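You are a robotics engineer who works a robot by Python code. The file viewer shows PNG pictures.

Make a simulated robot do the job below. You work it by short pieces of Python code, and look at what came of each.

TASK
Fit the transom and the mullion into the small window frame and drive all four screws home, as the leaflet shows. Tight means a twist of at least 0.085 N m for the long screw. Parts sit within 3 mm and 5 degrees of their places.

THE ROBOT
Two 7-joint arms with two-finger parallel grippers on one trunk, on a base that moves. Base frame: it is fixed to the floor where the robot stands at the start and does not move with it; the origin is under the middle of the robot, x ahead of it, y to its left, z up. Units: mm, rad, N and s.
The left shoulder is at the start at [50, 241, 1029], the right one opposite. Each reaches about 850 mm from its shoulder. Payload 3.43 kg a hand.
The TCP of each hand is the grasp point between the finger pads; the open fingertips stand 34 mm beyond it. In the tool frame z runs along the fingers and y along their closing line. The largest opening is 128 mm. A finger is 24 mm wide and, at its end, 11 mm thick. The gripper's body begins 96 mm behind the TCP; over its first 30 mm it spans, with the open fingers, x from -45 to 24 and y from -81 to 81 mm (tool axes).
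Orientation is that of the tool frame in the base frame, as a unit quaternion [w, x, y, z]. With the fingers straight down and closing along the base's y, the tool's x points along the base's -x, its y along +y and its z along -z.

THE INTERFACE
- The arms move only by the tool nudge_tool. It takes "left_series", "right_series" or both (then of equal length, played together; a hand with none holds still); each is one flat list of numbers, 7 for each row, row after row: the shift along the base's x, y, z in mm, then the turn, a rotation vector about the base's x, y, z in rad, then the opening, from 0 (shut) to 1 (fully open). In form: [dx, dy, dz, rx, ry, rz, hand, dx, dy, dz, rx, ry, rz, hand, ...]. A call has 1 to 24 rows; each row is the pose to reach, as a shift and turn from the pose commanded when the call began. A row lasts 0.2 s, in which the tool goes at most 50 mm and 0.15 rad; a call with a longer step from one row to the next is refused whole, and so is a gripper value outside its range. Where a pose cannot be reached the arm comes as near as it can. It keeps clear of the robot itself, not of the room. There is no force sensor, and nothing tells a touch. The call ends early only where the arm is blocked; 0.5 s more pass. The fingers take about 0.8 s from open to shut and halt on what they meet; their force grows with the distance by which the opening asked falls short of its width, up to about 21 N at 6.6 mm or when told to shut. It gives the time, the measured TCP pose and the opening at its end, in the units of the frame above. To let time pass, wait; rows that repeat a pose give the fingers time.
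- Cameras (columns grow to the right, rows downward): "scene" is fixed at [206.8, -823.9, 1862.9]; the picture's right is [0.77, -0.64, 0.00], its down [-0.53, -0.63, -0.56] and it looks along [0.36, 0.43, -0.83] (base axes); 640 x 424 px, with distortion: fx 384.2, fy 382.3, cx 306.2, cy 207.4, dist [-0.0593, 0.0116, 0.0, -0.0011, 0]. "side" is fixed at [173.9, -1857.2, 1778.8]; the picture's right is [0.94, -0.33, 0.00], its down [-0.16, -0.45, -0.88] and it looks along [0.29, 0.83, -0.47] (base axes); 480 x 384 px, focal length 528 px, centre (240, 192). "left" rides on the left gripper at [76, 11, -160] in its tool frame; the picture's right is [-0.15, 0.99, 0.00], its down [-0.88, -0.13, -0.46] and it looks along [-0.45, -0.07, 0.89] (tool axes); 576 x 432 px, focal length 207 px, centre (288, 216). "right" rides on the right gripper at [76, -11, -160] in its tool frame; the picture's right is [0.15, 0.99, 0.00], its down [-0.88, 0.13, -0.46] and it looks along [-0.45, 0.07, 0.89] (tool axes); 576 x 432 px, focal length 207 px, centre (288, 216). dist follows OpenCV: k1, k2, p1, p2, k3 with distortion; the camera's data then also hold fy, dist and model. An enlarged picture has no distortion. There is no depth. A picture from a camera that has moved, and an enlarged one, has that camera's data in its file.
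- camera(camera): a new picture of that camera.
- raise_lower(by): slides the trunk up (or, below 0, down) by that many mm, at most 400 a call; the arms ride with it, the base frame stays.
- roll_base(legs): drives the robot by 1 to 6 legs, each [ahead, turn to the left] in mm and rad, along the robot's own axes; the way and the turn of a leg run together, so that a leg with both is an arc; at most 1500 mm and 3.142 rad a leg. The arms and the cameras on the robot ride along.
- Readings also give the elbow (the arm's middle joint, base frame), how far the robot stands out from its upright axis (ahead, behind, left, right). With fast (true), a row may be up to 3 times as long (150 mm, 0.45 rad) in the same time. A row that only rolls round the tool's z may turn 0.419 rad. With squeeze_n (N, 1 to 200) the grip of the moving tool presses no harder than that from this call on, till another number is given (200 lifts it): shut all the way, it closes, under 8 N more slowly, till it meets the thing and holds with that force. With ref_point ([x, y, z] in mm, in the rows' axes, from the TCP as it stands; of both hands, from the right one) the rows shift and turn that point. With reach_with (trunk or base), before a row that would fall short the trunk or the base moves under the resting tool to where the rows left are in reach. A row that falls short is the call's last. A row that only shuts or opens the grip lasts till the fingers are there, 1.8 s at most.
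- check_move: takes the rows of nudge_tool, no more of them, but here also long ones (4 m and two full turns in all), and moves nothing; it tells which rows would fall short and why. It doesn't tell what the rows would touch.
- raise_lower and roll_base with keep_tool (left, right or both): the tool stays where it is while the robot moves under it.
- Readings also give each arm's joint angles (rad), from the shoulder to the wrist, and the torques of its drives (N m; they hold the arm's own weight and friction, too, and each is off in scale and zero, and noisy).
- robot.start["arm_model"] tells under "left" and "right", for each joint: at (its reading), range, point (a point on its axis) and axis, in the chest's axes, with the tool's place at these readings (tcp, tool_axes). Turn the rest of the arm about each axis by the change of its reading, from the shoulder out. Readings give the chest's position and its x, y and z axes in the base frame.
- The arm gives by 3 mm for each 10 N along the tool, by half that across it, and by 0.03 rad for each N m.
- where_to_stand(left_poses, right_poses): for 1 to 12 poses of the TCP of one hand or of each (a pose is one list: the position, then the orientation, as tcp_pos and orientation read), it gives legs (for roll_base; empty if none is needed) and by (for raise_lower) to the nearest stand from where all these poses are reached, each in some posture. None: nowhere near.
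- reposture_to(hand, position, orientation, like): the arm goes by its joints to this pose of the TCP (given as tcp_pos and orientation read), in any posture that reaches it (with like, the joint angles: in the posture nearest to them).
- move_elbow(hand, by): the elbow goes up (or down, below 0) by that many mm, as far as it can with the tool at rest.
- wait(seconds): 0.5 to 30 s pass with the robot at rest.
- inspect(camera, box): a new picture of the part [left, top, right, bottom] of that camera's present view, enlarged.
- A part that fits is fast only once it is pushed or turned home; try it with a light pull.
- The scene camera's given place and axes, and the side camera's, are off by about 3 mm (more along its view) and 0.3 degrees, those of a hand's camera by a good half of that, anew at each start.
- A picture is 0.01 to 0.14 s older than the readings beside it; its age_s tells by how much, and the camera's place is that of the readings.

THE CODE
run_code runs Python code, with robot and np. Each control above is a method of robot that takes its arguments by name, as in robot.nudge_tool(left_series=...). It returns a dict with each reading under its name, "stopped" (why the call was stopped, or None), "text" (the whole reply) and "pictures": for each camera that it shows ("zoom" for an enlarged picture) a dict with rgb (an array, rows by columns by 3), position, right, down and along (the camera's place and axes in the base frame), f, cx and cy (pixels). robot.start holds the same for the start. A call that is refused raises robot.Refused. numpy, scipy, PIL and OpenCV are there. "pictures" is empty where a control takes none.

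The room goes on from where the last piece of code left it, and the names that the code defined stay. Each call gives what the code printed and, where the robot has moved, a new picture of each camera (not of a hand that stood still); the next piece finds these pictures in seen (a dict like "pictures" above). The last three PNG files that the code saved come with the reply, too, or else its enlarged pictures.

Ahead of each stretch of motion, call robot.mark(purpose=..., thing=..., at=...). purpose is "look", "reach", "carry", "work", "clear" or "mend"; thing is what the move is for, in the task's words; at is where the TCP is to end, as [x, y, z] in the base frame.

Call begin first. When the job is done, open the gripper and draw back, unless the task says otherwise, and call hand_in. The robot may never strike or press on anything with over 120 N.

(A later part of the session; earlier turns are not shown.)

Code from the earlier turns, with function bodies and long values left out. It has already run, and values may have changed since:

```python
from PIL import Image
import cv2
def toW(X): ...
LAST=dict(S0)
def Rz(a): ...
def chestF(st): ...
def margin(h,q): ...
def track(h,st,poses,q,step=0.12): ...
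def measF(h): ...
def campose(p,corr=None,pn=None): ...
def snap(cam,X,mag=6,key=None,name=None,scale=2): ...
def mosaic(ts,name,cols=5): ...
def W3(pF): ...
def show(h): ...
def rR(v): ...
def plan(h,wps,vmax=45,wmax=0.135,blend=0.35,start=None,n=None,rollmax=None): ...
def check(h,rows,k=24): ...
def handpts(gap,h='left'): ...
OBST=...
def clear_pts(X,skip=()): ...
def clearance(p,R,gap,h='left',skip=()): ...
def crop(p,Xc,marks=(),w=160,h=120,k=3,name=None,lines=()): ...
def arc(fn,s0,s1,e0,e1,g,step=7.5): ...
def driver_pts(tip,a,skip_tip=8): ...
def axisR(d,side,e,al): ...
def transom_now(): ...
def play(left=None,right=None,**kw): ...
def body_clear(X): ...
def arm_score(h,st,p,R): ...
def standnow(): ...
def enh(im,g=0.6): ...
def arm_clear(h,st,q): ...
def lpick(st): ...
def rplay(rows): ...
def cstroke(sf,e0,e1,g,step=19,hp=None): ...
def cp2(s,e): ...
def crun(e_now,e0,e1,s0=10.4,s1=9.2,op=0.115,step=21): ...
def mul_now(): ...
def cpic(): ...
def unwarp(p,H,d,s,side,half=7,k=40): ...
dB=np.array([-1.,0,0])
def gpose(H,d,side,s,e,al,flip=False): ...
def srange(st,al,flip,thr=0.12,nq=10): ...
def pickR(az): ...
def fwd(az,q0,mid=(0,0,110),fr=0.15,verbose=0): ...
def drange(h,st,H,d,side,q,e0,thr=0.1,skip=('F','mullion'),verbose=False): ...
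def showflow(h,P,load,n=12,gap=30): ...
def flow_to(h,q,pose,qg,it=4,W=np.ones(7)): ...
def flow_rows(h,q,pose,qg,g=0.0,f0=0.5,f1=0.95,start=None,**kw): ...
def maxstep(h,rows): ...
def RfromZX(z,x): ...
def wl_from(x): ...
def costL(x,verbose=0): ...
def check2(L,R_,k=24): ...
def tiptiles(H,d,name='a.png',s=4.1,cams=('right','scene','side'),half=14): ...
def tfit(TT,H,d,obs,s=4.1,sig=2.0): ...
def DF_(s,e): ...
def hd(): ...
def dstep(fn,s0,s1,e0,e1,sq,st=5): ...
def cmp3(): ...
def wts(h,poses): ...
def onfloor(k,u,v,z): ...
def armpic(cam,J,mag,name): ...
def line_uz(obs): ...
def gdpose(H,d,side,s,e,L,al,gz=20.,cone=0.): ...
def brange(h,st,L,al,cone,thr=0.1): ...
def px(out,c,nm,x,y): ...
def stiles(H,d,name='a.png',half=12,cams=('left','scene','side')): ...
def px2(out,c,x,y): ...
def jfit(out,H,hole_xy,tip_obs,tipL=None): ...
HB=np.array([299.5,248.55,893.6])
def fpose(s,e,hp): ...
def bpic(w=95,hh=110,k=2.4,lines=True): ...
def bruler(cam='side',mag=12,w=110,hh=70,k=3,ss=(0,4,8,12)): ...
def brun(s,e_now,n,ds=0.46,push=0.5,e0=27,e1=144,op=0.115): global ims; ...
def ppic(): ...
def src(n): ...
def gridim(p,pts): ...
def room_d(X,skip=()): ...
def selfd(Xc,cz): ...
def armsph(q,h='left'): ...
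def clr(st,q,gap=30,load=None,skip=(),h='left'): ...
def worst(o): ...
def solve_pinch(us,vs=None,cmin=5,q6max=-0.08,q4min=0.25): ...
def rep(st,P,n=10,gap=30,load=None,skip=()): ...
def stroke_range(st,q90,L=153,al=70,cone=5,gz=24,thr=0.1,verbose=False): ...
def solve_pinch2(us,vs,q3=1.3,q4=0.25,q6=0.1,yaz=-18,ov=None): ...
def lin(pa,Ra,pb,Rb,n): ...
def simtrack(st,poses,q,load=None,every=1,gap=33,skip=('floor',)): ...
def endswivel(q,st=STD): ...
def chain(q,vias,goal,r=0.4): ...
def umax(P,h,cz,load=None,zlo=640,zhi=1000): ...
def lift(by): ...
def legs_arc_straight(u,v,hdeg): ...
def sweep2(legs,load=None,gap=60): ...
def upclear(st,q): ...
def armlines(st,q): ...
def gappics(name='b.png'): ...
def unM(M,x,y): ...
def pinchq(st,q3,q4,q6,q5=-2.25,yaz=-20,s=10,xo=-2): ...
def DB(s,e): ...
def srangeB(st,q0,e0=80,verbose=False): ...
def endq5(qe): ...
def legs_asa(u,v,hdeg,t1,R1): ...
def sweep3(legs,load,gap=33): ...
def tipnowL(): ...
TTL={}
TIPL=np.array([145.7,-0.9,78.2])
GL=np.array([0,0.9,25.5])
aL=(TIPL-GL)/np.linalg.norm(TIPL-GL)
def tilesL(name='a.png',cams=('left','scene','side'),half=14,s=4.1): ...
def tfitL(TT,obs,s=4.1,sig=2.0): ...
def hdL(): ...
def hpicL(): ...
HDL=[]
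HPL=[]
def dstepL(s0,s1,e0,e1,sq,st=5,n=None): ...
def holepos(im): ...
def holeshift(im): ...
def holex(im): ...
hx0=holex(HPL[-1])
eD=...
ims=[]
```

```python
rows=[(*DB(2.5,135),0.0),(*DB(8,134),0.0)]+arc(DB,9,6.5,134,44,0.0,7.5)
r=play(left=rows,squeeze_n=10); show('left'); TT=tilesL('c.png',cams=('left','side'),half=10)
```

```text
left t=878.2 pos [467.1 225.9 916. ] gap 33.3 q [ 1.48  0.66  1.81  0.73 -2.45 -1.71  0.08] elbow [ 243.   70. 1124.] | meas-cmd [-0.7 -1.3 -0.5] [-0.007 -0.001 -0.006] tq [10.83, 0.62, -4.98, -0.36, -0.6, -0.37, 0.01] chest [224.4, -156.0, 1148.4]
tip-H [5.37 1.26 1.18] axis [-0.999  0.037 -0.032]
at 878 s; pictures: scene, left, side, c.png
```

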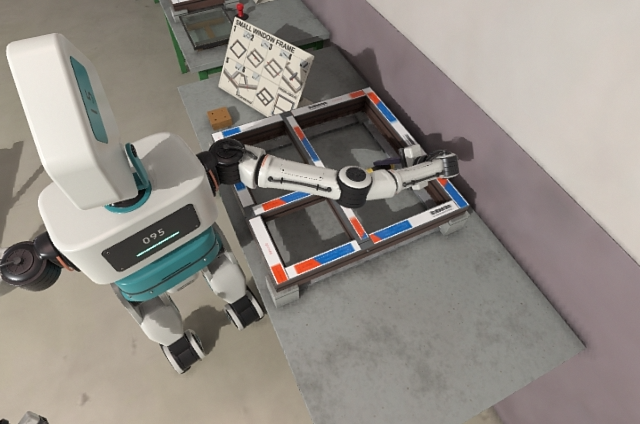

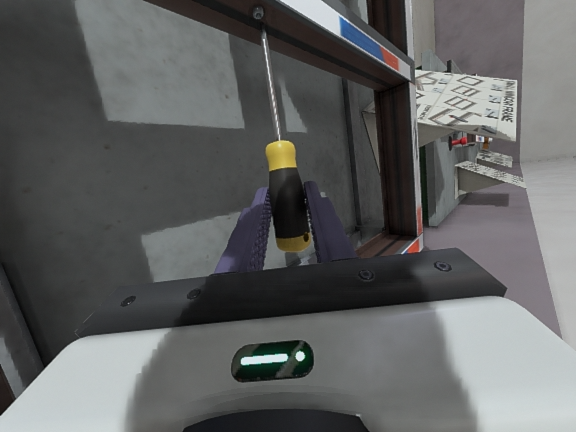

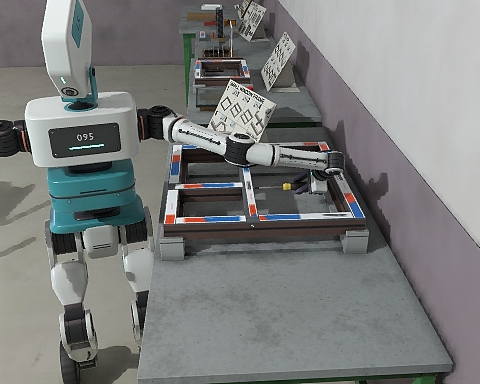

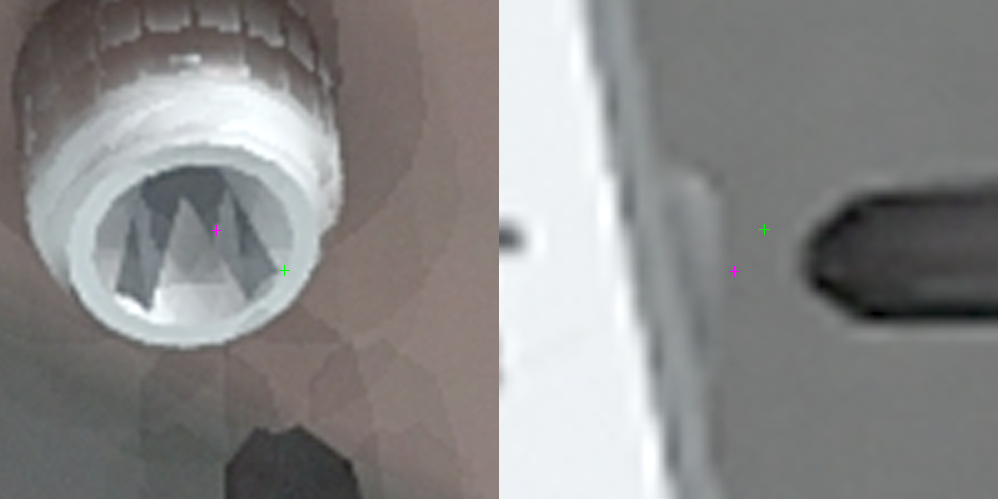

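```python
off=tfitL(TT,[('left',(194,245),(281,435)),('side',(723,272),(805,262))]); OB_=off.copy()
r=dstepL(6.5,4.3,44,44,10,n=2); TT=tilesL('c.png',cams=('left','side'),half=10)
```

```text
corr [ 2.16  1.51 -1.99] sd [0.14 0.19 0.17] res [-4.  2. -3. -7.] tip-H [ 7.53  2.77 -0.81] true-cmd [ 1.61  1.07 -2.81]
left t=878.9 pos [464.6 222.3 918. ] gap 33.3 q [ 1.53  0.65  1.85  0.75 -2.52 -1.71  0.09] elbow [ 238.   66. 1127.] | meas-cmd [-0.  -2.1  0.7] [-0.004  0.009 -0.007] tq [10.15, 1.03, -4.07, -0.88, -0.58, -0.58, 0.14] chest [225.0, -155.7, 1142.4]
e 44 meas tip-H [ 2.66 -2.11  4.88]
tip-H [ 2.66 -2.11  4.88] axis [-0.999  0.038 -0.021]
at 879 s; pictures: scene, left, side, a.png, b.png, c.png
```

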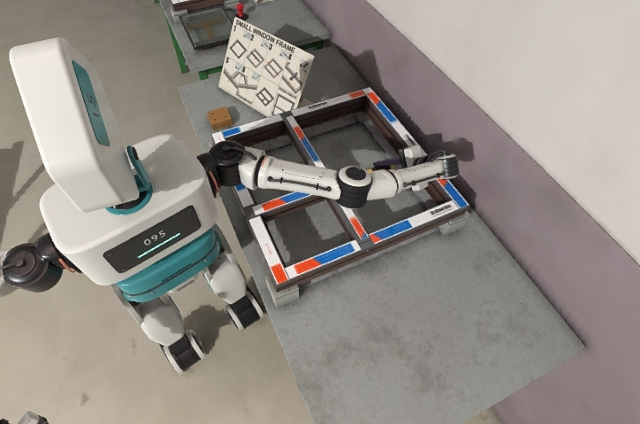

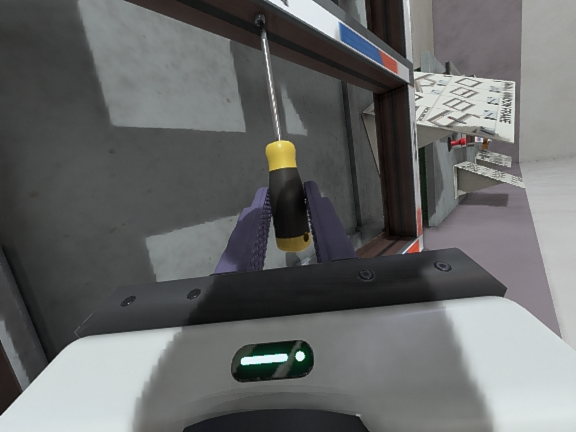

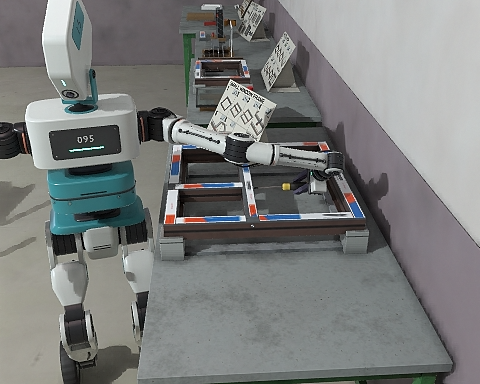

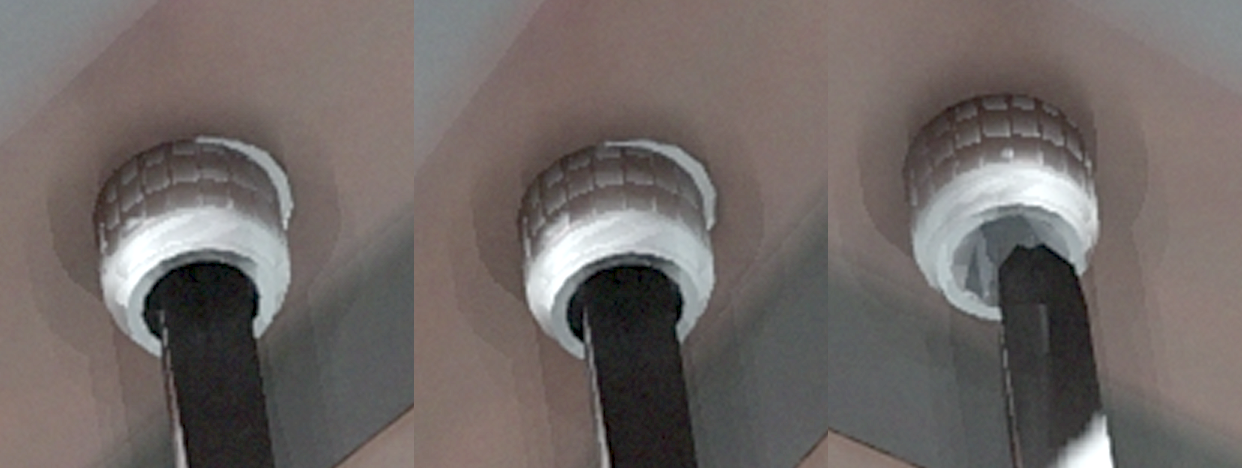

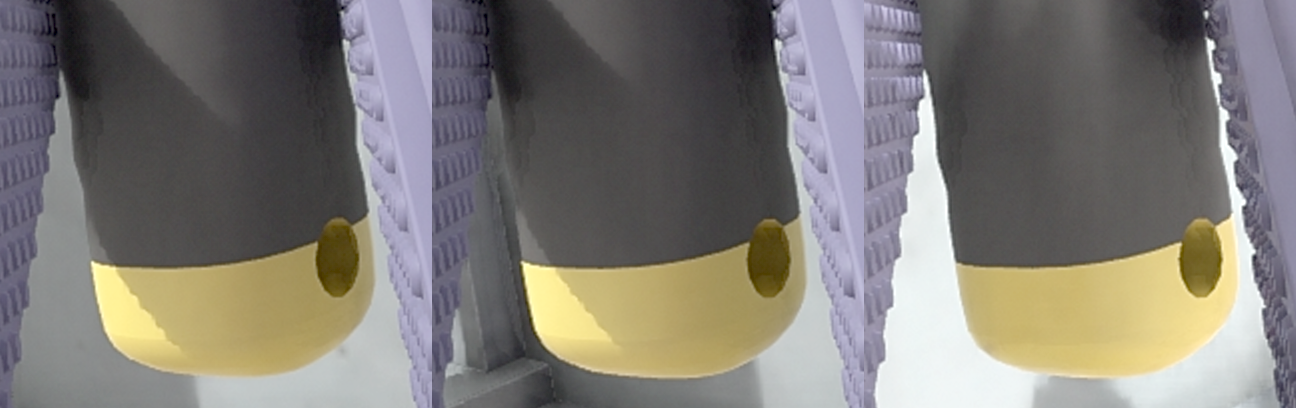

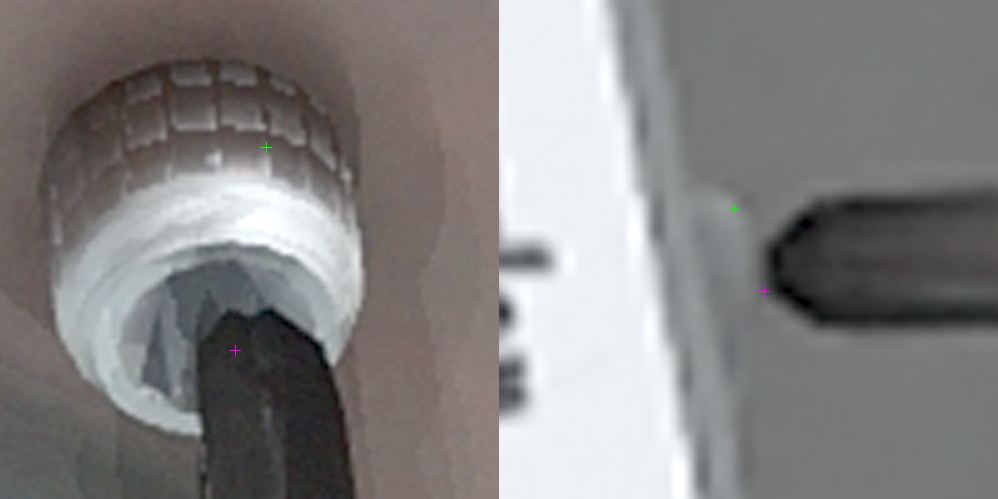

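```python
off=tfitL(TT,[('left',(218,335),(250,318)),('side',(753,292),(766,263))]); OB_=OB_+0.8*(off-OB_)*[0.3,1,1]; print(OB_)
r=play(left=[(*DB(2.0,44),0.0),(*DB(0.0,45),0.0),(*DB(-1.3,46),0.0)]+arc(DB,-1.5,-1.7,46,56,0.0,5),squeeze_n=10); show('left'); HDL.append(hdL()); HPL.append(hpicL()); eD=56
t,R=measF('left'); print('meas tip-H',(t+R@TIPL-HB).round(2),holex(HPL[-1]))
mosaic(HDL[-3:],'a.png',3); mosaic(HPL[-3:],'b.png',3)
```

```text
corr [ 1.91  2.05 -3.43] sd [0.14 0.19 0.17] res [-2.  0. -1. -3.] tip-H [ 4.57 -0.07  1.46] true-cmd [ 1.88  1.01 -1.36]
[ 1.674  1.02  -1.647]
left t=880.5 pos [461.  228.6 920.4] gap 33.3 q [ 1.62  0.63  1.78  0.94 -2.38 -1.62 -0.09] elbow [ 232.   60. 1153.] | meas-cmd [ 2.4 -0.8 -0.1] [-0.001 -0.004 -0.008] tq [10.12, -0.34, -4.66, 0.32, -0.27, -1.31, 0.1] chest [224.1, -156.1, 1144.0]
meas tip-H [-0.67 -0.42  0.96] 339.9
at 880 s; pictures: scene, left, side, a.png, b.png
```

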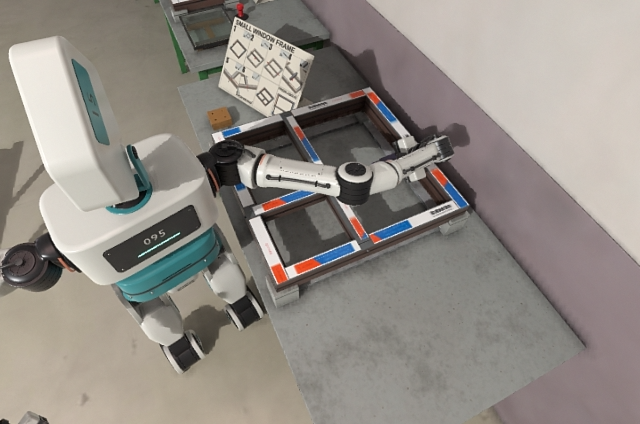

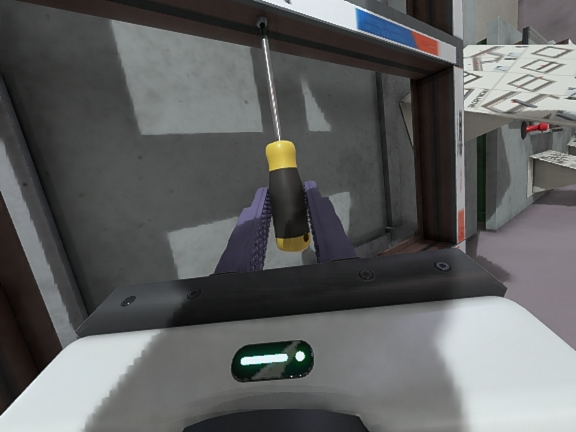

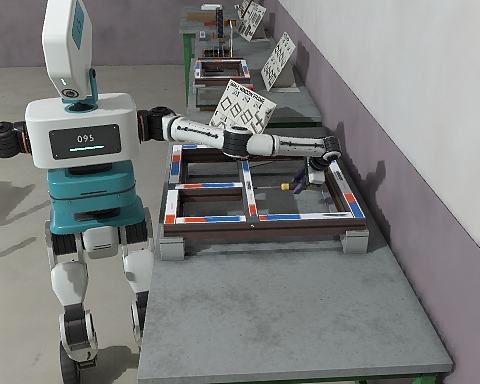

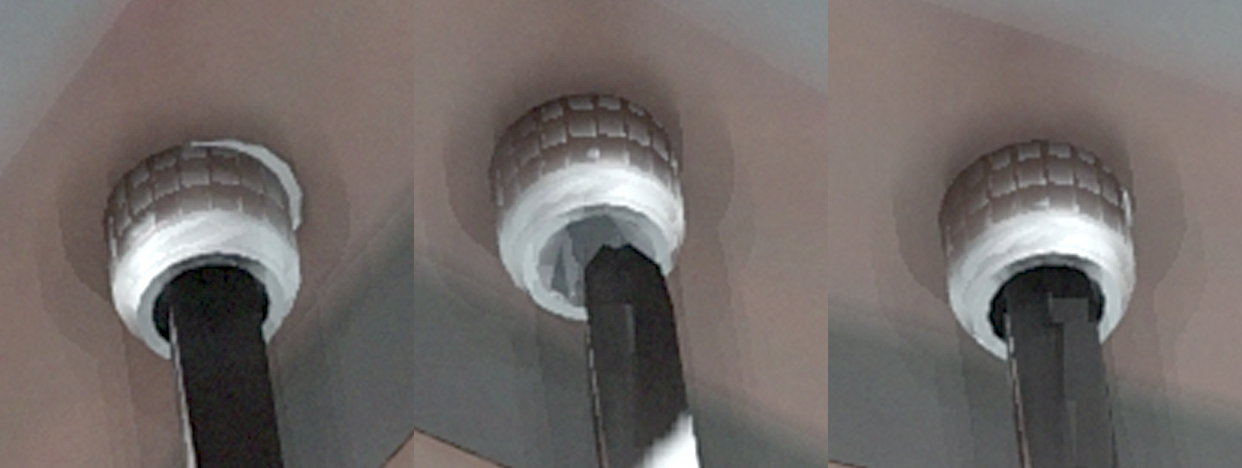

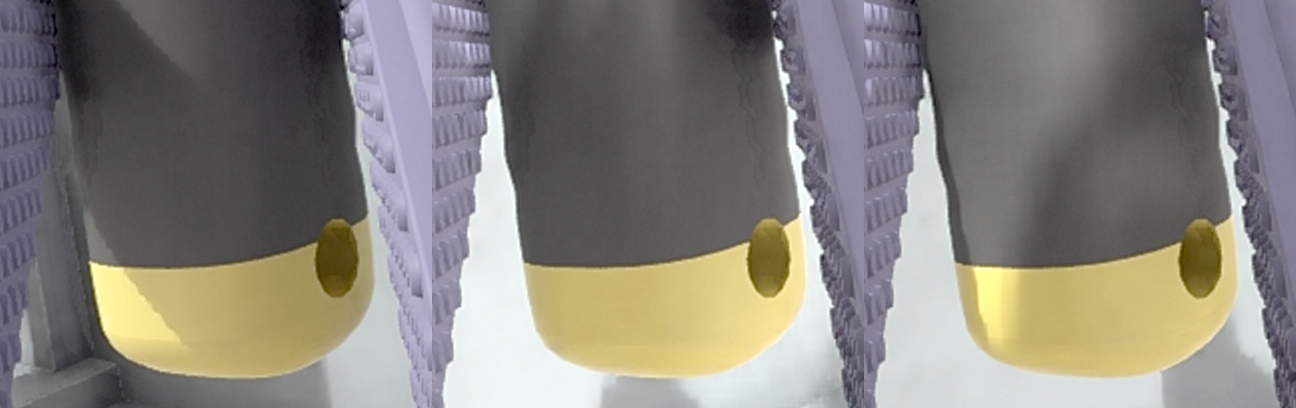

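```python
hx0=338
for e1 in(67,78,90):
    r=dstepL(-1.9,-1.9,eD,e1,10); eD=e1; hx=holex(HPL[-1]); print('hole',hx)
    if r.get('stopped') or abs(hx-hx0)>4.5 or LAST['left_finger_gap']<32.9: break
```

```text
left t=881.7 pos [460.9 232.5 924.3] gap 33.3 q [ 1.79  0.66  1.78  1.04 -2.36 -1.56 -0.21] elbow [ 240.   74. 1182.] | meas-cmd [ 2.6 -2.   0.8] [ 0.002 -0.011 -0.009] tq [9.53, -3.23, -4.86, -0.21, -0.45, -1.19, 0.04] chest [226.2, -156.0, 1137.4]
e 67 meas tip-H [-0.54 -1.42  0.76]
hole 340.7
left t=882.7 pos [460.2 237.6 925.1] gap 33.3 q [ 1.91  0.72  1.76  1.08 -2.3  -1.54 -0.34] elbow [ 248.   96. 1207.] | meas-cmd [ 1.8 -2.5 -0.4] [ 0.003 -0.005 -0.014] tq [7.17, -4.18, -4.29, -1.33, -0.3, -1.51, 0.14] chest [222.9, -156.3, 1137.5]
e 78 meas tip-H [-1.48 -1.24  0.51]
hole 339.9
left t=884.1 pos [461.5 245.8 926.6] gap 33.4 q [ 2.04  0.81  1.74  1.1  -2.25 -1.55 -0.45] elbow [ 261.  129. 1226.] | meas-cmd [ 3.2 -0.7  0.3] [ 0.005 -0.003 -0.006] tq [6.25, -6.24, -4.18, -1.86, -0.1, -0.94, 0.04] chest [223.9, -155.7, 1139.7]
e 90 meas tip-H [-0.31 -0.59  1.48]
hole 315.4
at 884 s; pictures: scene, left, side, a.png, b.png
```

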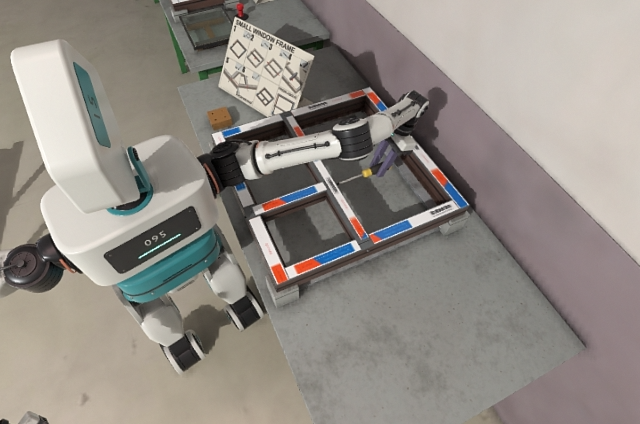

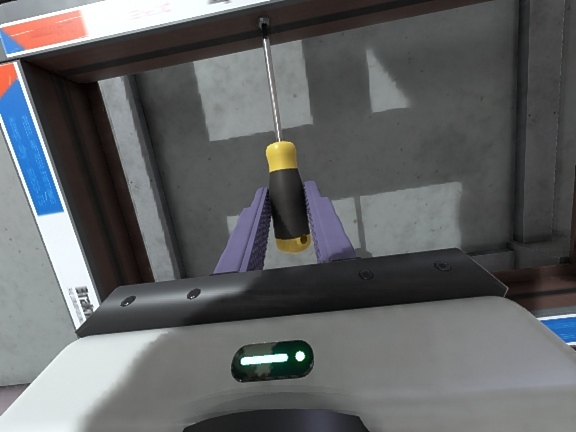

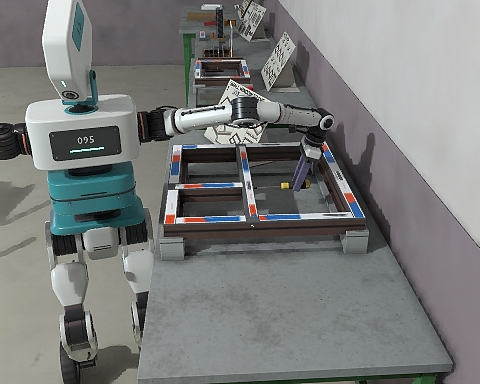

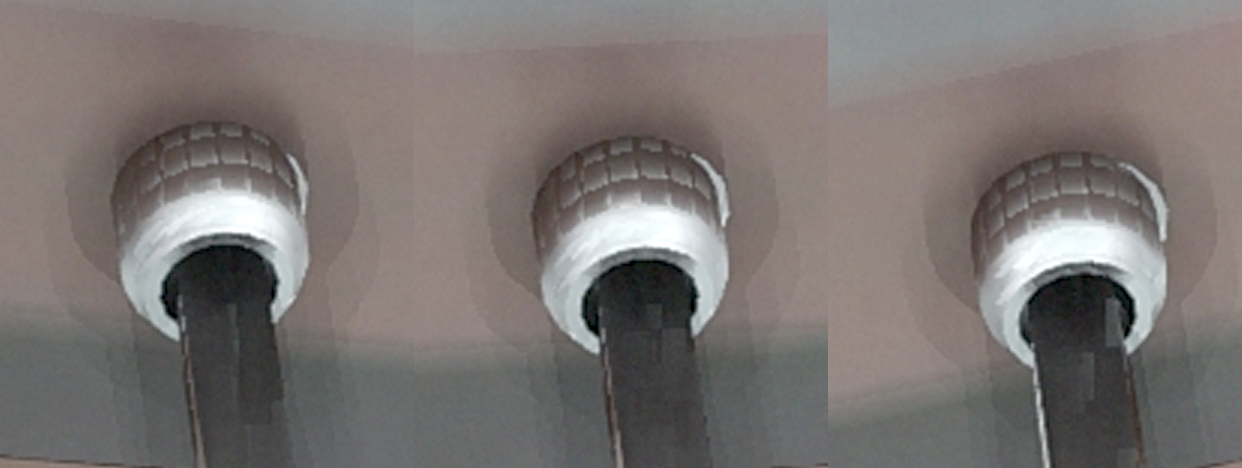

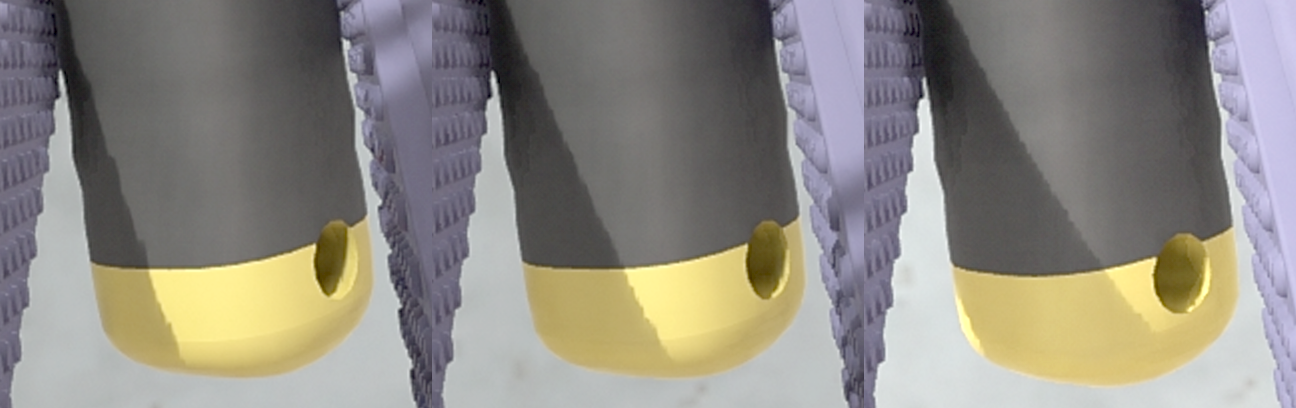

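```python
r=play(left=[(*DB(-2.6,90),0.0)]*2+[(*DB(-2.6,92.5),0.0),(*DB(-2.6,95),0.0)],squeeze_n=16); eD=95; show('left'); HDL.append(hdL()); HPL.append(hpicL()); print(holex(HPL[-1]))
mosaic(HDL[-3:],'a.png',3); mosaic(HPL[-3:],'b.png',3)
t,R=measF('left'); p=snap('side',toW(t+R@GL-R@aL*-40),5,'sideD'); im,Ms=crop(p,t+R@(GL+aL*45),w=330,h=150,k=1.5,marks=[(t+R@(GL+aL*s_),(0,255,0)) for s_ in(0,-50,50,154)]); Image.fromarray(enh(im)).save('c.png')
```

```text
left t=885.3 pos [459.2 248.2 926.5] gap 33.2 q [ 2.09  0.85  1.72  1.11 -2.22 -1.56 -0.51] elbow [ 266.  144. 1230.] | meas-cmd [ 1.6 -1.1  0.2] [ 0.005 -0.008 -0.005] tq [5.72, -6.65, -4.1, -1.65, -0.34, -1.4, 0.03] chest [223.9, -155.7, 1139.7]
308.0
at 885 s; pictures: scene, left, side, a.png, b.png, c.png
```

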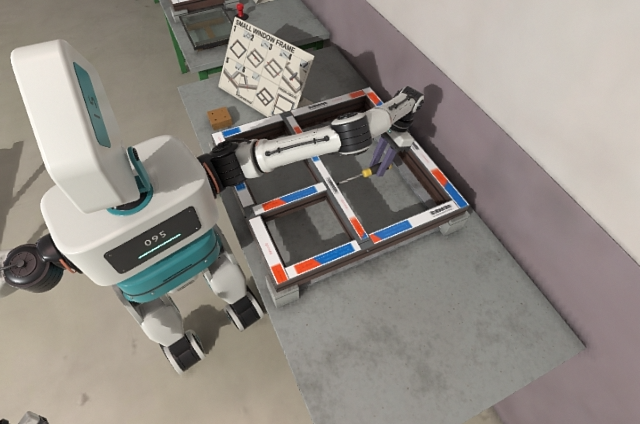

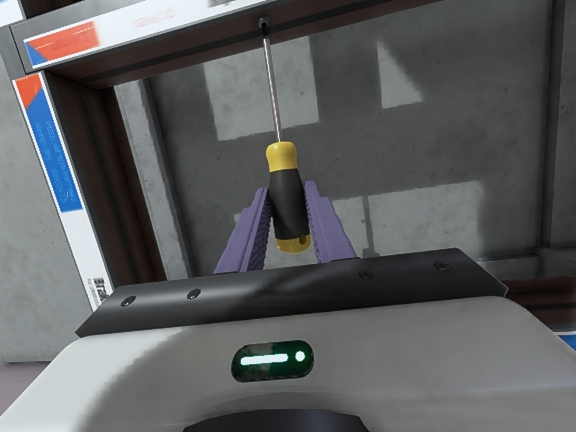

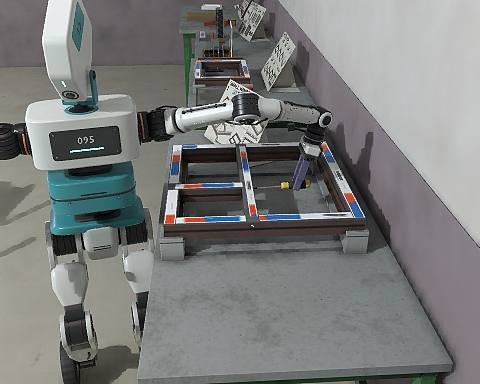

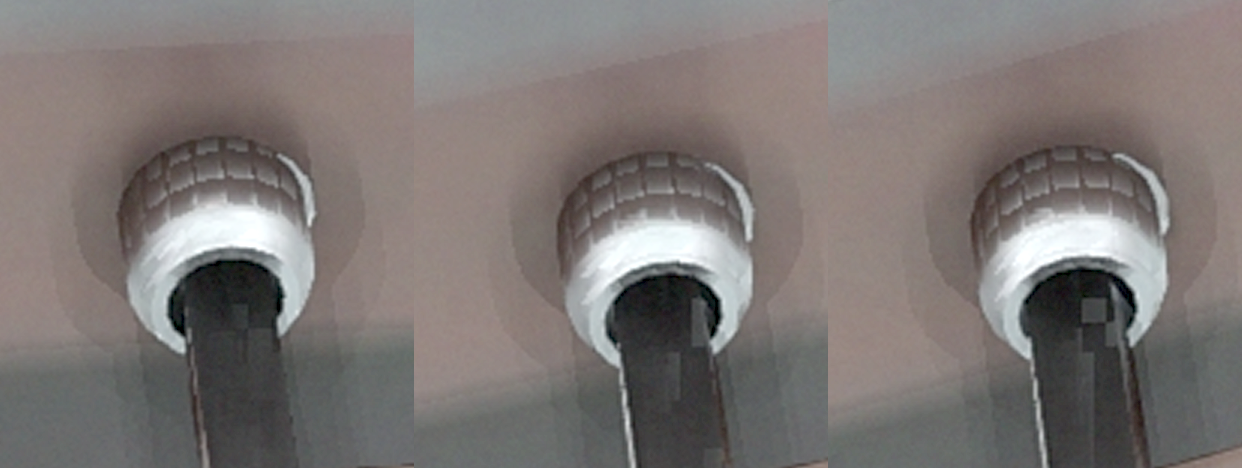

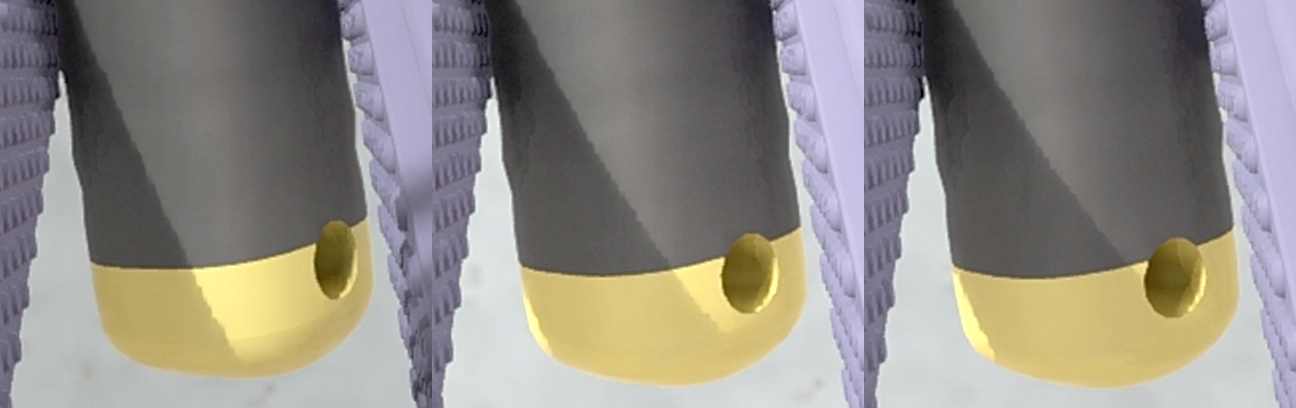

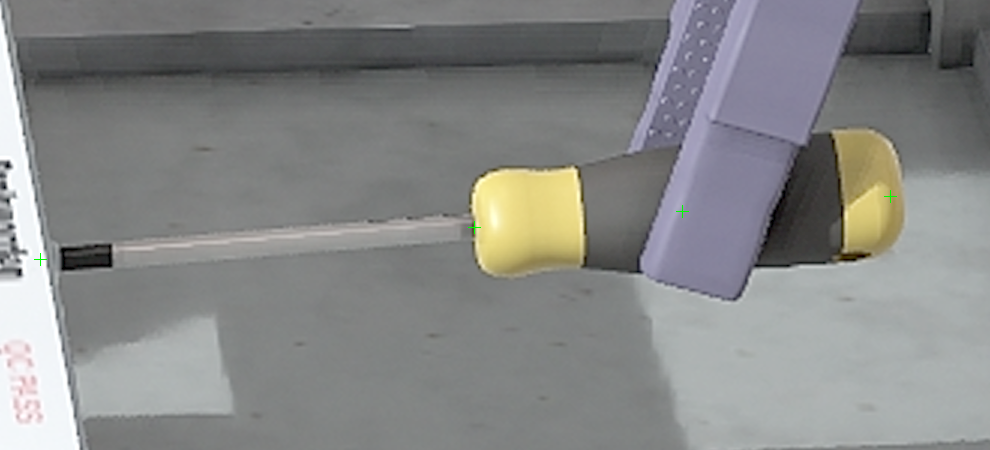

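```python
TIPL=np.array([144.8,1.6,77.0]); GL=np.array([0,0.8,24.0]); aLp=(TIPL-GL)/np.linalg.norm(TIPL-GL); DRVL=driver_pts(TIPL,aLp,0)
TIPH=np.array([392.6,454,785.5]); 
def homepose(du=0,dz=0,pitch=0,az=0,lean=0):
    d=Rz(np.radians(az))@np.array([np.cos(np.radians(3+pitch)),0,-np.sin(np.radians(3+pitch))]); al=np.arctan2(aLp[0],aLp[2])
    R=axisR(d,np.cross([0,0,1.],d),np.radians(90+lean),al)@rR(np.cross(aLp,[np.sin(al),0,np.cos(al)]))
    G=TIPH-np.array([np.cos(np.radians(3)),0,-np.sin(np.radians(3))])*154+[du,0,dz]
    return G-R@GL,R
ph,Rh=homepose(); print(ph.round(1),Rh.round(2),(ph+Rh@TIPL).round(1),clearance(ph,Rh,45,'left'),clear_pts(DRVL@Rh.T+ph))
STD=standnow(); print(np.round(STD,1))
for d in(0,100,200,300,400):
    for cz in(1140,1225):
        st=(STD[0]-0.223*d,STD[1]+0.975*d,STD[2],cz); o=arm_score('left',st,ph,Rh)
        if o is None: print(d,cz,None); continue
        Q,m,E=o; s=''
        for b in range(4):
            i=m[b].argmax()
            if m[b,i]>0.1: s+=f' | b{b} {m[b,i]:.2f} n{(m[b]>0.1).sum()} {Q[b,i].round(2)} {E[i].round(0)}'
        print(d,cz,s)
```

```text
[231.7 454.8 816.5] [[ 0.96  0.01  0.29]
 [ 0.   -1.    0.  ]
 [ 0.29 -0.   -0.96]] [392.8 454.  785.5] ((0.5, 'table'), (24.7, 'T')) (-2.2, 'table')
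[-257.2  246.7  -77.2 1139.7]
0 1140  | b0 0.21 n15 [ 2.69  1.12  1.17  2.31 -1.16 -1.01  0.75] [ 279.  272. 1251.] | b1 0.21 n17 [ 2.69  1.12  1.17  2.31  1.98  1.01 -2.4 ] [ 279.  272. 1251.] | b2 0.21 n12 [ 0.26  2.3  -2.35  2.31 -1.17 -0.56  0.48] [ 209.  367. 1326.] | b3 0.21 n12 [ 0.26  2.3  -2.35  2.31  1.97  0.56 -2.66] [ 209.  367. 1326.]
0 1225  | b0 0.36 n6 [ 2.26  1.36  1.71  2.16 -0.91 -1.05  0.67] [ 297.  285. 1251.] | b1 0.36 n7 [ 2.26  1.36  1.71  2.16  2.23  1.05 -2.47] [ 297.  285. 1251.] | b2 0.36 n5 [-0.18  1.8  -2.03  2.16 -0.93 -0.92  0.56] [ 287.  319. 1279.] | b3 0.36 n5 [-0.18  1.8  -2.03  2.16  2.22  0.92 -2.58] [ 287.  319. 1279.]
100 1140 
100 1225  | b0 0.22 n27 [ 2.56  1.18  1.77  2.29 -0.61 -0.79  0.45] [ 266.  357. 1307.] | b1 0.22 n25 [ 2.56  1.18  1.77  2.29  2.53  0.79 -2.69] [ 266.  357. 1307.] | b2 0.22 n16 [ 0.53  2.07 -2.16  2.29 -0.26 -0.58 -0.25] [ 223.  487. 1335.] | b3 0.22 n6 [-0.58  1.96 -1.37  2.29  2.53  0.79 -2.69] [ 266.  357. 1307.]
200 1140 
200 1225  | b0 0.21 n41 [ 2.75  1.11  2.01  2.3  -0.02 -0.61 -0.02] [ 235.  457. 1334.] | b1 0.21 n29 [ 1.52  0.37  2.35  2.3   2.52  1.07 -1.67] [ 130.  199. 1197.] | b2 0.21 n21 [-0.39  2.03 -1.14  2.3  -0.02 -0.61 -0.02] [ 235.  457. 1334.] | b3 0.21 n11 [ 1.47  2.28 -2.34  2.3  -2.54  0.96  1.77] [ 140.  688. 1230.]
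300 1140  | b0 0.17 n34 [ 2.63  0.64  2.33  2.34  0.37 -0.3  -0.  ] [ 143.  462. 1342.] | b1 0.17 n29 [ 2.36  0.42  2.32  2.34  2.58  0.33 -2.05] [ 105.  376. 1327.] | b2 0.17 n23 [ 2.24  2.36 -2.29  2.34  0.8  -1.7  -1.73] [ 110.  747. 1000.] | b3 0.17 n22 [ 2.24  2.36 -2.29  2.34 -2.34  1.7   1.41] [ 110.  747. 1000.]
300 1225  | b0 0.32 n29 [ 1.47 -0.03  2.23  2.19 -0.77 -0.96  2.02] [  -2.  246. 1183.] | b1 0.32 n25 [ 1.47 -0.03  2.23  2.19  2.37  0.96 -1.12] [  -2.  246. 1183.] | b2 0.32 n18 [ 1.3   1.86 -2.1   2.19  0.77 -1.01 -1.12] [ 200.  682. 1234.] | b3 0.32 n13 [ 1.3   1.86 -2.1   2.19 -2.37  1.01  2.02] [ 200.  682. 1234.]
400 1140  | b0 0.40 n21 [-0.65  1.19  0.51  2.11  0.93 -1.61 -1.47] [ 173.  755. 1046.] | b1 0.40 n23 [-0.65  1.19  0.51  2.11 -2.21  1.61  1.67] [ 173.  755. 1046.] | b2 0.41 n16 [ 1.62  1.73 -1.96  2.11  1.08 -1.35 -1.31] [ 194.  740. 1131.] | b3 0.41 n16 [ 1.62  1.73 -1.96  2.11 -2.06  1.35  1.83] [ 194.  740. 1131.]
400 1225  | b0 0.54 n28 [-0.49  1.09  0.19  1.97  0.74 -1.46 -1.48] [ 159.  751. 1093.] | b1 0.54 n29 [-0.59  1.3   0.13  1.97 -2.29  1.3   1.82] [ 186.  735. 1148.] | b2 0.54 n13 [-0.23  1.59 -0.43  1.97  0.97 -1.06 -1.13] [ 206.  694. 1219.] | b3 0.54 n13 [-0.23  1.59 -0.43  1.97 -2.17  1.06  2.01] [ 206.  694. 1219.]
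at 885 s; pictures: none, as the robot has not moved
```

```python
def tposeL(G,az,pitch,lean=0):
    d=Rz(np.radians(az))@np.array([np.cos(np.radians(pitch)),0,-np.sin(np.radians(pitch))]); al=np.arctan2(aLp[0],aLp[2])
    R=axisR(d,np.cross([0,0,1.],d),np.radians(90+lean),al)@rR(np.cross(aLp,[np.sin(al),0,np.cos(al)])); return np.array(G,float)-R@GL,R
def tippose(T,az,pitch,lean=0):
    p,R=tposeL([0,0,0],az,pitch,lean); return np.array(T,float)-R@TIPL,R
q=np.array(LAST['left_joint angles']); OBST['table']=([-42,-490,740],[740,1108,780])
def simrows(rows,q,st,every=2,gap=33,load=True):
    tr=track('left',st,[(p,R) for p,R,g in rows],q.copy()); mn=[1e9]*4
    for i,((p,R,g),(qq,e)) in enumerate(zip(rows,tr)):
        cl=min(clearance(p,R,max(gap,g*128),'left')); cd=clear_pts(DRVL@R.T+p) if load else (999,''); ac=arm_clear('left',st,qq)
        c,Rc=chestF(st); sh=round(float(body_clear((np.vstack(handpts(33,'left'))@R.T+p-c)@Rc).min()))
        if i%every==0 or i==len(rows)-1: print(i,qq.round(2),round(e,3),'tip',(p+R@TIPL).round(0),'hand',cl,'drv',cd,'arm',ac,'hb',sh,'m',margin('left',qq).min().round(2))
    return tr[-1][0]
pw,Rw=DB(13,92)
def homerows(start):
    W=[(pw+[8,6,62],Rw),tposeL([425,350,1005],255,16),tposeL([270,450,1035],325,32),tippose([238,454,925],360,40),tippose([244,454,838],360,38),tippose([292,454,808],360,21),tippose([350,454,797],360,8),(ph+[-4,0,6],Rh)]
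    return plan('left',[(p,R,0.0) for p,R in W],vmax=36,wmax=0.13,start=start)
rowsH=homerows((pw,Rw,0.0)); print(len(rowsH)); qe=simrows(rowsH,q,STD)
```

```text
36
0 [ 2.07  0.87  1.72  1.   -2.24 -1.61 -0.43] 0.0 tip [312. 248. 905.] hand (116.0, 'B') drv (13.4, 'T') arm (153, 'wall') hb 509 m 0.4
2 [ 2.17  0.87  1.58  0.94 -2.24 -1.72 -0.38] 0.0 tip [317. 249. 957.] hand (127.0, 'B') drv (49.8, 'T') arm (150, 'wall') hb 514 m 0.29
4 [ 2.2   0.83  1.49  1.08 -2.19 -1.68 -0.25] 0.0 tip [314. 230. 959.] hand (131.9, 'B') drv (51.2, 'T') arm (172, 'wall') hb 499 m 0.32
6 [ 2.21  0.8   1.41  1.2  -2.14 -1.65 -0.11] 0.0 tip [321. 214. 960.] hand (138.0, 'B') drv (54.7, 'T') arm (190, 'body') hb 483 m 0.35
8 [ 2.21  0.77  1.34  1.32 -2.08 -1.63  0.04] 0.0 tip [337. 203. 961.] hand (136.4, 'T') drv (63.1, 'T') arm (187, 'body') hb 472 m 0.38
10 [ 2.2   0.75  1.28  1.42 -2.04 -1.61  0.19] 0.0 tip [358. 200. 961.] hand (130.7, 'T') drv (77.7, 'T') arm (184, 'body') hb 468 m 0.4
12 [ 2.17  0.73  1.22  1.52 -2.01 -1.6   0.34] 0.0 tip [376. 208. 961.] hand (122.6, 'T') drv (92.0, 'T') arm (181, 'body') hb 465 m 0.41
14 [ 2.13  0.71  1.16  1.62 -2.   -1.59  0.49] 0.0 tip [389. 226. 960.] hand (112.9, 'T') drv (101.4, 'T') arm (180, 'body') hb 443 m 0.41
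16 [ 2.08  0.72  1.11  1.71 -2.02 -1.61  0.64] 0.0 tip [393. 253. 958.] hand (104.3, 'T') drv (102.0, 'T') arm (180, 'body') hb 422 m 0.4
18 [ 2.03  0.74  1.07  1.78 -2.04 -1.62  0.79] 0.0 tip [393. 290. 956.] hand (104.1, 'T') drv (92.8, 'T') arm (182, 'body') hb 395 m 0.38
20 [ 1.99  0.78  1.02  1.84 -2.07 -1.64  0.94] 0.0 tip [387. 335. 954.] hand (108.4, 'T') drv (87.7, 'T') arm (187, 'body') hb 374 m 0.36
22 [ 1.95  0.83  0.98  1.91 -2.11 -1.66  1.06] 0.0 tip [363. 378. 950.] hand (110.2, 'T') drv (70.2, 'T') arm (193, 'body') hb 348 m 0.34
24 [ 1.91  0.88  0.96  2.02 -2.18 -1.67  1.14] 0.0 tip [314. 414. 939.] hand (116.2, 'T') drv (31.2, 'T') arm (199, 'body') hb 311 m 0.33
26 [ 1.89  0.97  0.95  2.13 -2.24 -1.66  1.19] 0.0 tip [254. 446. 926.] hand (134.5, 'F') drv (16.0, 'T') arm (201, 'F') hb 257 m 0.35
28 [ 1.88  0.97  1.12  2.23 -2.13 -1.5   1.26] 0.0 tip [242. 454. 871.] hand (86.1, 'F') drv (16.6, 'T') arm (200, 'F') hb 245 m 0.28
30 [ 1.97  0.99  1.27  2.33 -1.87 -1.33  1.19] 0.0 tip [267. 454. 823.] hand (82.5, 'F') drv (26.7, 'T') arm (203, 'F') hb 252 m 0.19
32 [ 2.11  1.09  1.35  2.39 -1.47 -1.26  0.95] 0.0 tip [318. 454. 803.] hand (52.5, 'table') drv (21.4, 'table') arm (174, 'F') hb 247 m 0.12
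34 [ 2.21  1.15  1.46  2.34 -1.17 -1.23  0.84] 0.0 tip [379. 454. 793.] hand (11.3, 'table') drv (7.5, 'table') arm (130, 'T') hb 254 m 0.17
35 [ 2.22  1.16  1.47  2.32 -1.14 -1.22  0.84] 0.0 tip [389. 454. 791.] hand (6.5, 'table') drv (3.8, 'table') arm (123, 'T') hb 257 m 0.19
at 885 s; pictures: none, as the robot has not moved
```

```python
p6,R6=DB(6,92)
W=[(pw+[3,0,3],Rw),(pw+[8,6,66],Rw),tposeL([425,350,1012],255,16),tposeL([270,452,1045],325,33),tippose([234,456,935],360,42),tippose([242,456,836],360,40),tippose([300,456,806],360,26),tippose([362,455,796],360,12),(ph+[-2,0,8],Rh)]
rowsW=[(*DB(-0.5,93.5),0.0),(*DB(3,92.5),0.0),(p6,R6,0.0)]
rowsH=plan('left',[(p,R,0.0) for p,R in W],vmax=34,wmax=0.13,start=(p6,R6,0.0)); print(len(rowsH))
qe=simrows(rowsW+rowsH,q,STD); print(maxstep('left',rowsW+rowsH)); tx=check('left',rowsW+rowsH)
```

```text
37
0 [ 2.08  0.84  1.73  1.11 -2.23 -1.56 -0.49] 0.0 tip [297. 248. 895.] hand (108.0, 'table') drv (-1.4, 'T') arm (168, 'wall') hb 496 m 0.45
2 [ 2.05  0.85  1.74  1.06 -2.24 -1.57 -0.45] 0.0 tip [304. 248. 895.] hand (108.6, 'table') drv (5.1, 'T') arm (162, 'wall') hb 501 m 0.44
4 [ 2.1   0.88  1.68  0.96 -2.25 -1.66 -0.42] 0.0 tip [316. 250. 924.] hand (118.0, 'B') drv (21.8, 'T') arm (150, 'wall') hb 513 m 0.35
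6 [ 2.19  0.86  1.54  0.97 -2.23 -1.72 -0.35] 0.0 tip [315. 244. 963.] hand (129.9, 'B') drv (54.4, 'T') arm (156, 'wall') hb 510 m 0.29
8 [ 2.21  0.82  1.46  1.1  -2.18 -1.69 -0.21] 0.0 tip [315. 225. 965.] hand (135.4, 'B') drv (56.3, 'T') arm (178, 'wall') hb 494 m 0.32
10 [ 2.22  0.79  1.38  1.23 -2.13 -1.66 -0.06] 0.0 tip [325. 210. 966.] hand (142.3, 'B') drv (61.1, 'T') arm (189, 'body') hb 479 m 0.35
12 [ 2.22  0.76  1.31  1.34 -2.08 -1.63  0.08] 0.0 tip [342. 201. 967.] hand (138.4, 'T') drv (71.2, 'T') arm (186, 'body') hb 471 m 0.37
14 [ 2.2   0.74  1.24  1.44 -2.03 -1.62  0.23] 0.0 tip [363. 201. 968.] hand (133.0, 'T') drv (86.0, 'T') arm (183, 'body') hb 467 m 0.39
16 [ 2.17  0.72  1.19  1.54 -2.01 -1.61  0.39] 0.0 tip [380. 212. 968.] hand (125.4, 'T') drv (98.9, 'T') arm (180, 'body') hb 459 m 0.4
18 [ 2.12  0.71  1.13  1.63 -2.02 -1.61  0.54] 0.0 tip [391. 233. 967.] hand (116.8, 'T') drv (106.3, 'T') arm (179, 'body') hb 438 m 0.39
20 [ 2.07  0.72  1.08  1.71 -2.04 -1.63  0.69] 0.0 tip [393. 264. 965.] hand (112.0, 'T') drv (105.9, 'T') arm (180, 'body') hb 415 m 0.38
22 [ 2.03  0.75  1.03  1.78 -2.07 -1.65  0.83] 0.0 tip [391. 303. 963.] hand (113.8, 'T') drv (99.3, 'T') arm (184, 'body') hb 390 m 0.36
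24 [ 1.98  0.8   0.98  1.82 -2.1  -1.67  0.98] 0.0 tip [383. 349. 961.] hand (118.7, 'T') drv (90.8, 'T') arm (189, 'body') hb 370 m 0.34
26 [ 1.94  0.85  0.95  1.9  -2.15 -1.69  1.09] 0.0 tip [352. 391. 956.] hand (120.3, 'T') drv (66.8, 'T') arm (195, 'body') hb 343 m 0.32
28 [ 1.9   0.91  0.93  2.01 -2.23 -1.7   1.16] 0.0 tip [297. 424. 945.] hand (133.8, 'T') drv (34.7, 'T') arm (202, 'body') hb 297 m 0.31
30 [ 1.88  0.99  0.94  2.11 -2.27 -1.67  1.21] 0.0 tip [243. 452. 927.] hand (135.5, 'F') drv (23.0, 'T') arm (201, 'F') hb 250 m 0.34
32 [ 1.88  0.97  1.14  2.2  -2.16 -1.5   1.29] 0.0 tip [239. 456. 868.] hand (87.7, 'F') drv (18.9, 'T') arm (200, 'F') hb 246 m 0.31
34 [ 1.95  0.98  1.29  2.27 -1.92 -1.34  1.27] 0.0 tip [273. 456. 820.] hand (91.0, 'F') drv (27.2, 'T') arm (202, 'F') hb 267 m 0.25
36 [ 2.07  1.03  1.38  2.32 -1.56 -1.23  1.11] 0.0 tip [335. 455. 800.] hand (58.3, 'T') drv (18.9, 'table') arm (165, 'T') hb 278 m 0.2
38 [ 2.18  1.13  1.47  2.32 -1.2  -1.22  0.89] 0.0 tip [385. 454. 794.] hand (14.6, 'table') drv (10.1, 'table') arm (128, 'T') hb 262 m 0.19
39 [ 2.19  1.15  1.49  2.32 -1.14 -1.23  0.85] 0.0 tip [391. 454. 793.] hand (8.5, 'table') drv (5.8, 'table') arm (123, 'T') hb 259 m 0.19
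(np.float64(34.0), np.float64(0.13))
check left every row is in reach
at 885 s; pictures: scene, side
```

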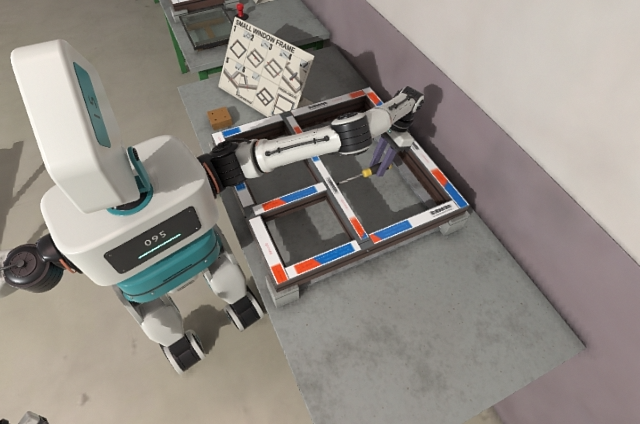

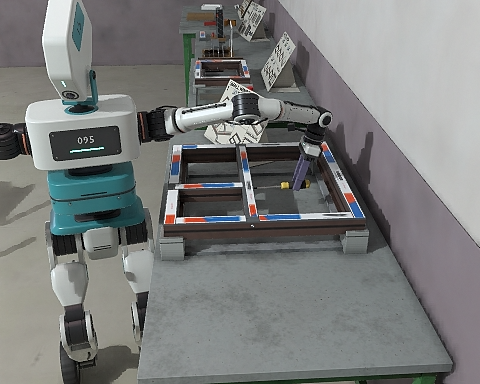

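```python
robot.mark(purpose="clear",thing="back screw",at=W3(p6))
r=play(left=rowsW,squeeze_n=16); show('left'); a=hdL(); b=hpicL()
p=snap('left',toW(HB-dB*4),6,'backEnd'); c_=enh(crop(p,HB-dB*5,w=90,h=100,k=2.3)[0])
mosaic([cv2.resize(x,(414,460)) for x in(a,b,c_)],'a.png',3)
robot.mark(purpose="carry",thing="screwdriver",at=W3(ph))
W1=W[:4]+[tippose([236,456,945],360,42)]
rows1=plan('left',[(p,R,0.0) for p,R in W1],vmax=34,wmax=0.13)
if not r.get('stopped') and LAST['left_finger_gap']>28:
    r=play(left=rows1,squeeze_n=16); show('left')
    t,R=measF('left'); tip=t+R@TIPL; ims=[]
    for c in('left','scene','side'):
        p=snap(c,toW(tip),6,'tl_'+c); tc,Rc=campose(p); ppm=p['f']*p['scale']/np.linalg.norm(toW(tip)-tc); k=250/(35*ppm)
        im,M=crop(p,tip,w=250/k,h=250/k,k=k,marks=[(tip,(0,255,0))]); ims.append(enh(im)[:499,:499]); TTL[c]=(p,M)
    mosaic(ims,'b.png',3); print(tip.round(1))
```

```text
left t=886.3 pos [465.5 243.5 926.2] gap 32.7 q [ 2.05  0.84  1.74  1.06 -2.23 -1.57 -0.46] elbow [ 269.  139. 1225.] | meas-cmd [ 0.5 -1.6  0.6] [ 0.    -0.002 -0.008] tq [5.46, -7.72, -4.67, -2.4, 0.01, -0.37, 0.04] chest [223.4, -155.7, 1139.7]
left t=892.9 pos [ 131.1  454.8 1069.3] gap 32.7 q [ 1.92  1.    0.83  2.08 -2.33 -1.72  1.2 ] elbow [ 283.  177. 1200.] | meas-cmd [ 0.8 -2.  -1.1] [-0.002  0.004 -0.007] tq [-0.75, -4.08, -5.28, -2.03, -0.2, 0.11, 0.1] chest [222.9, -155.8, 1134.7]
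[236.2 453.1 943.4]
at 893 s; pictures: scene, left, side, a.png, b.png
```

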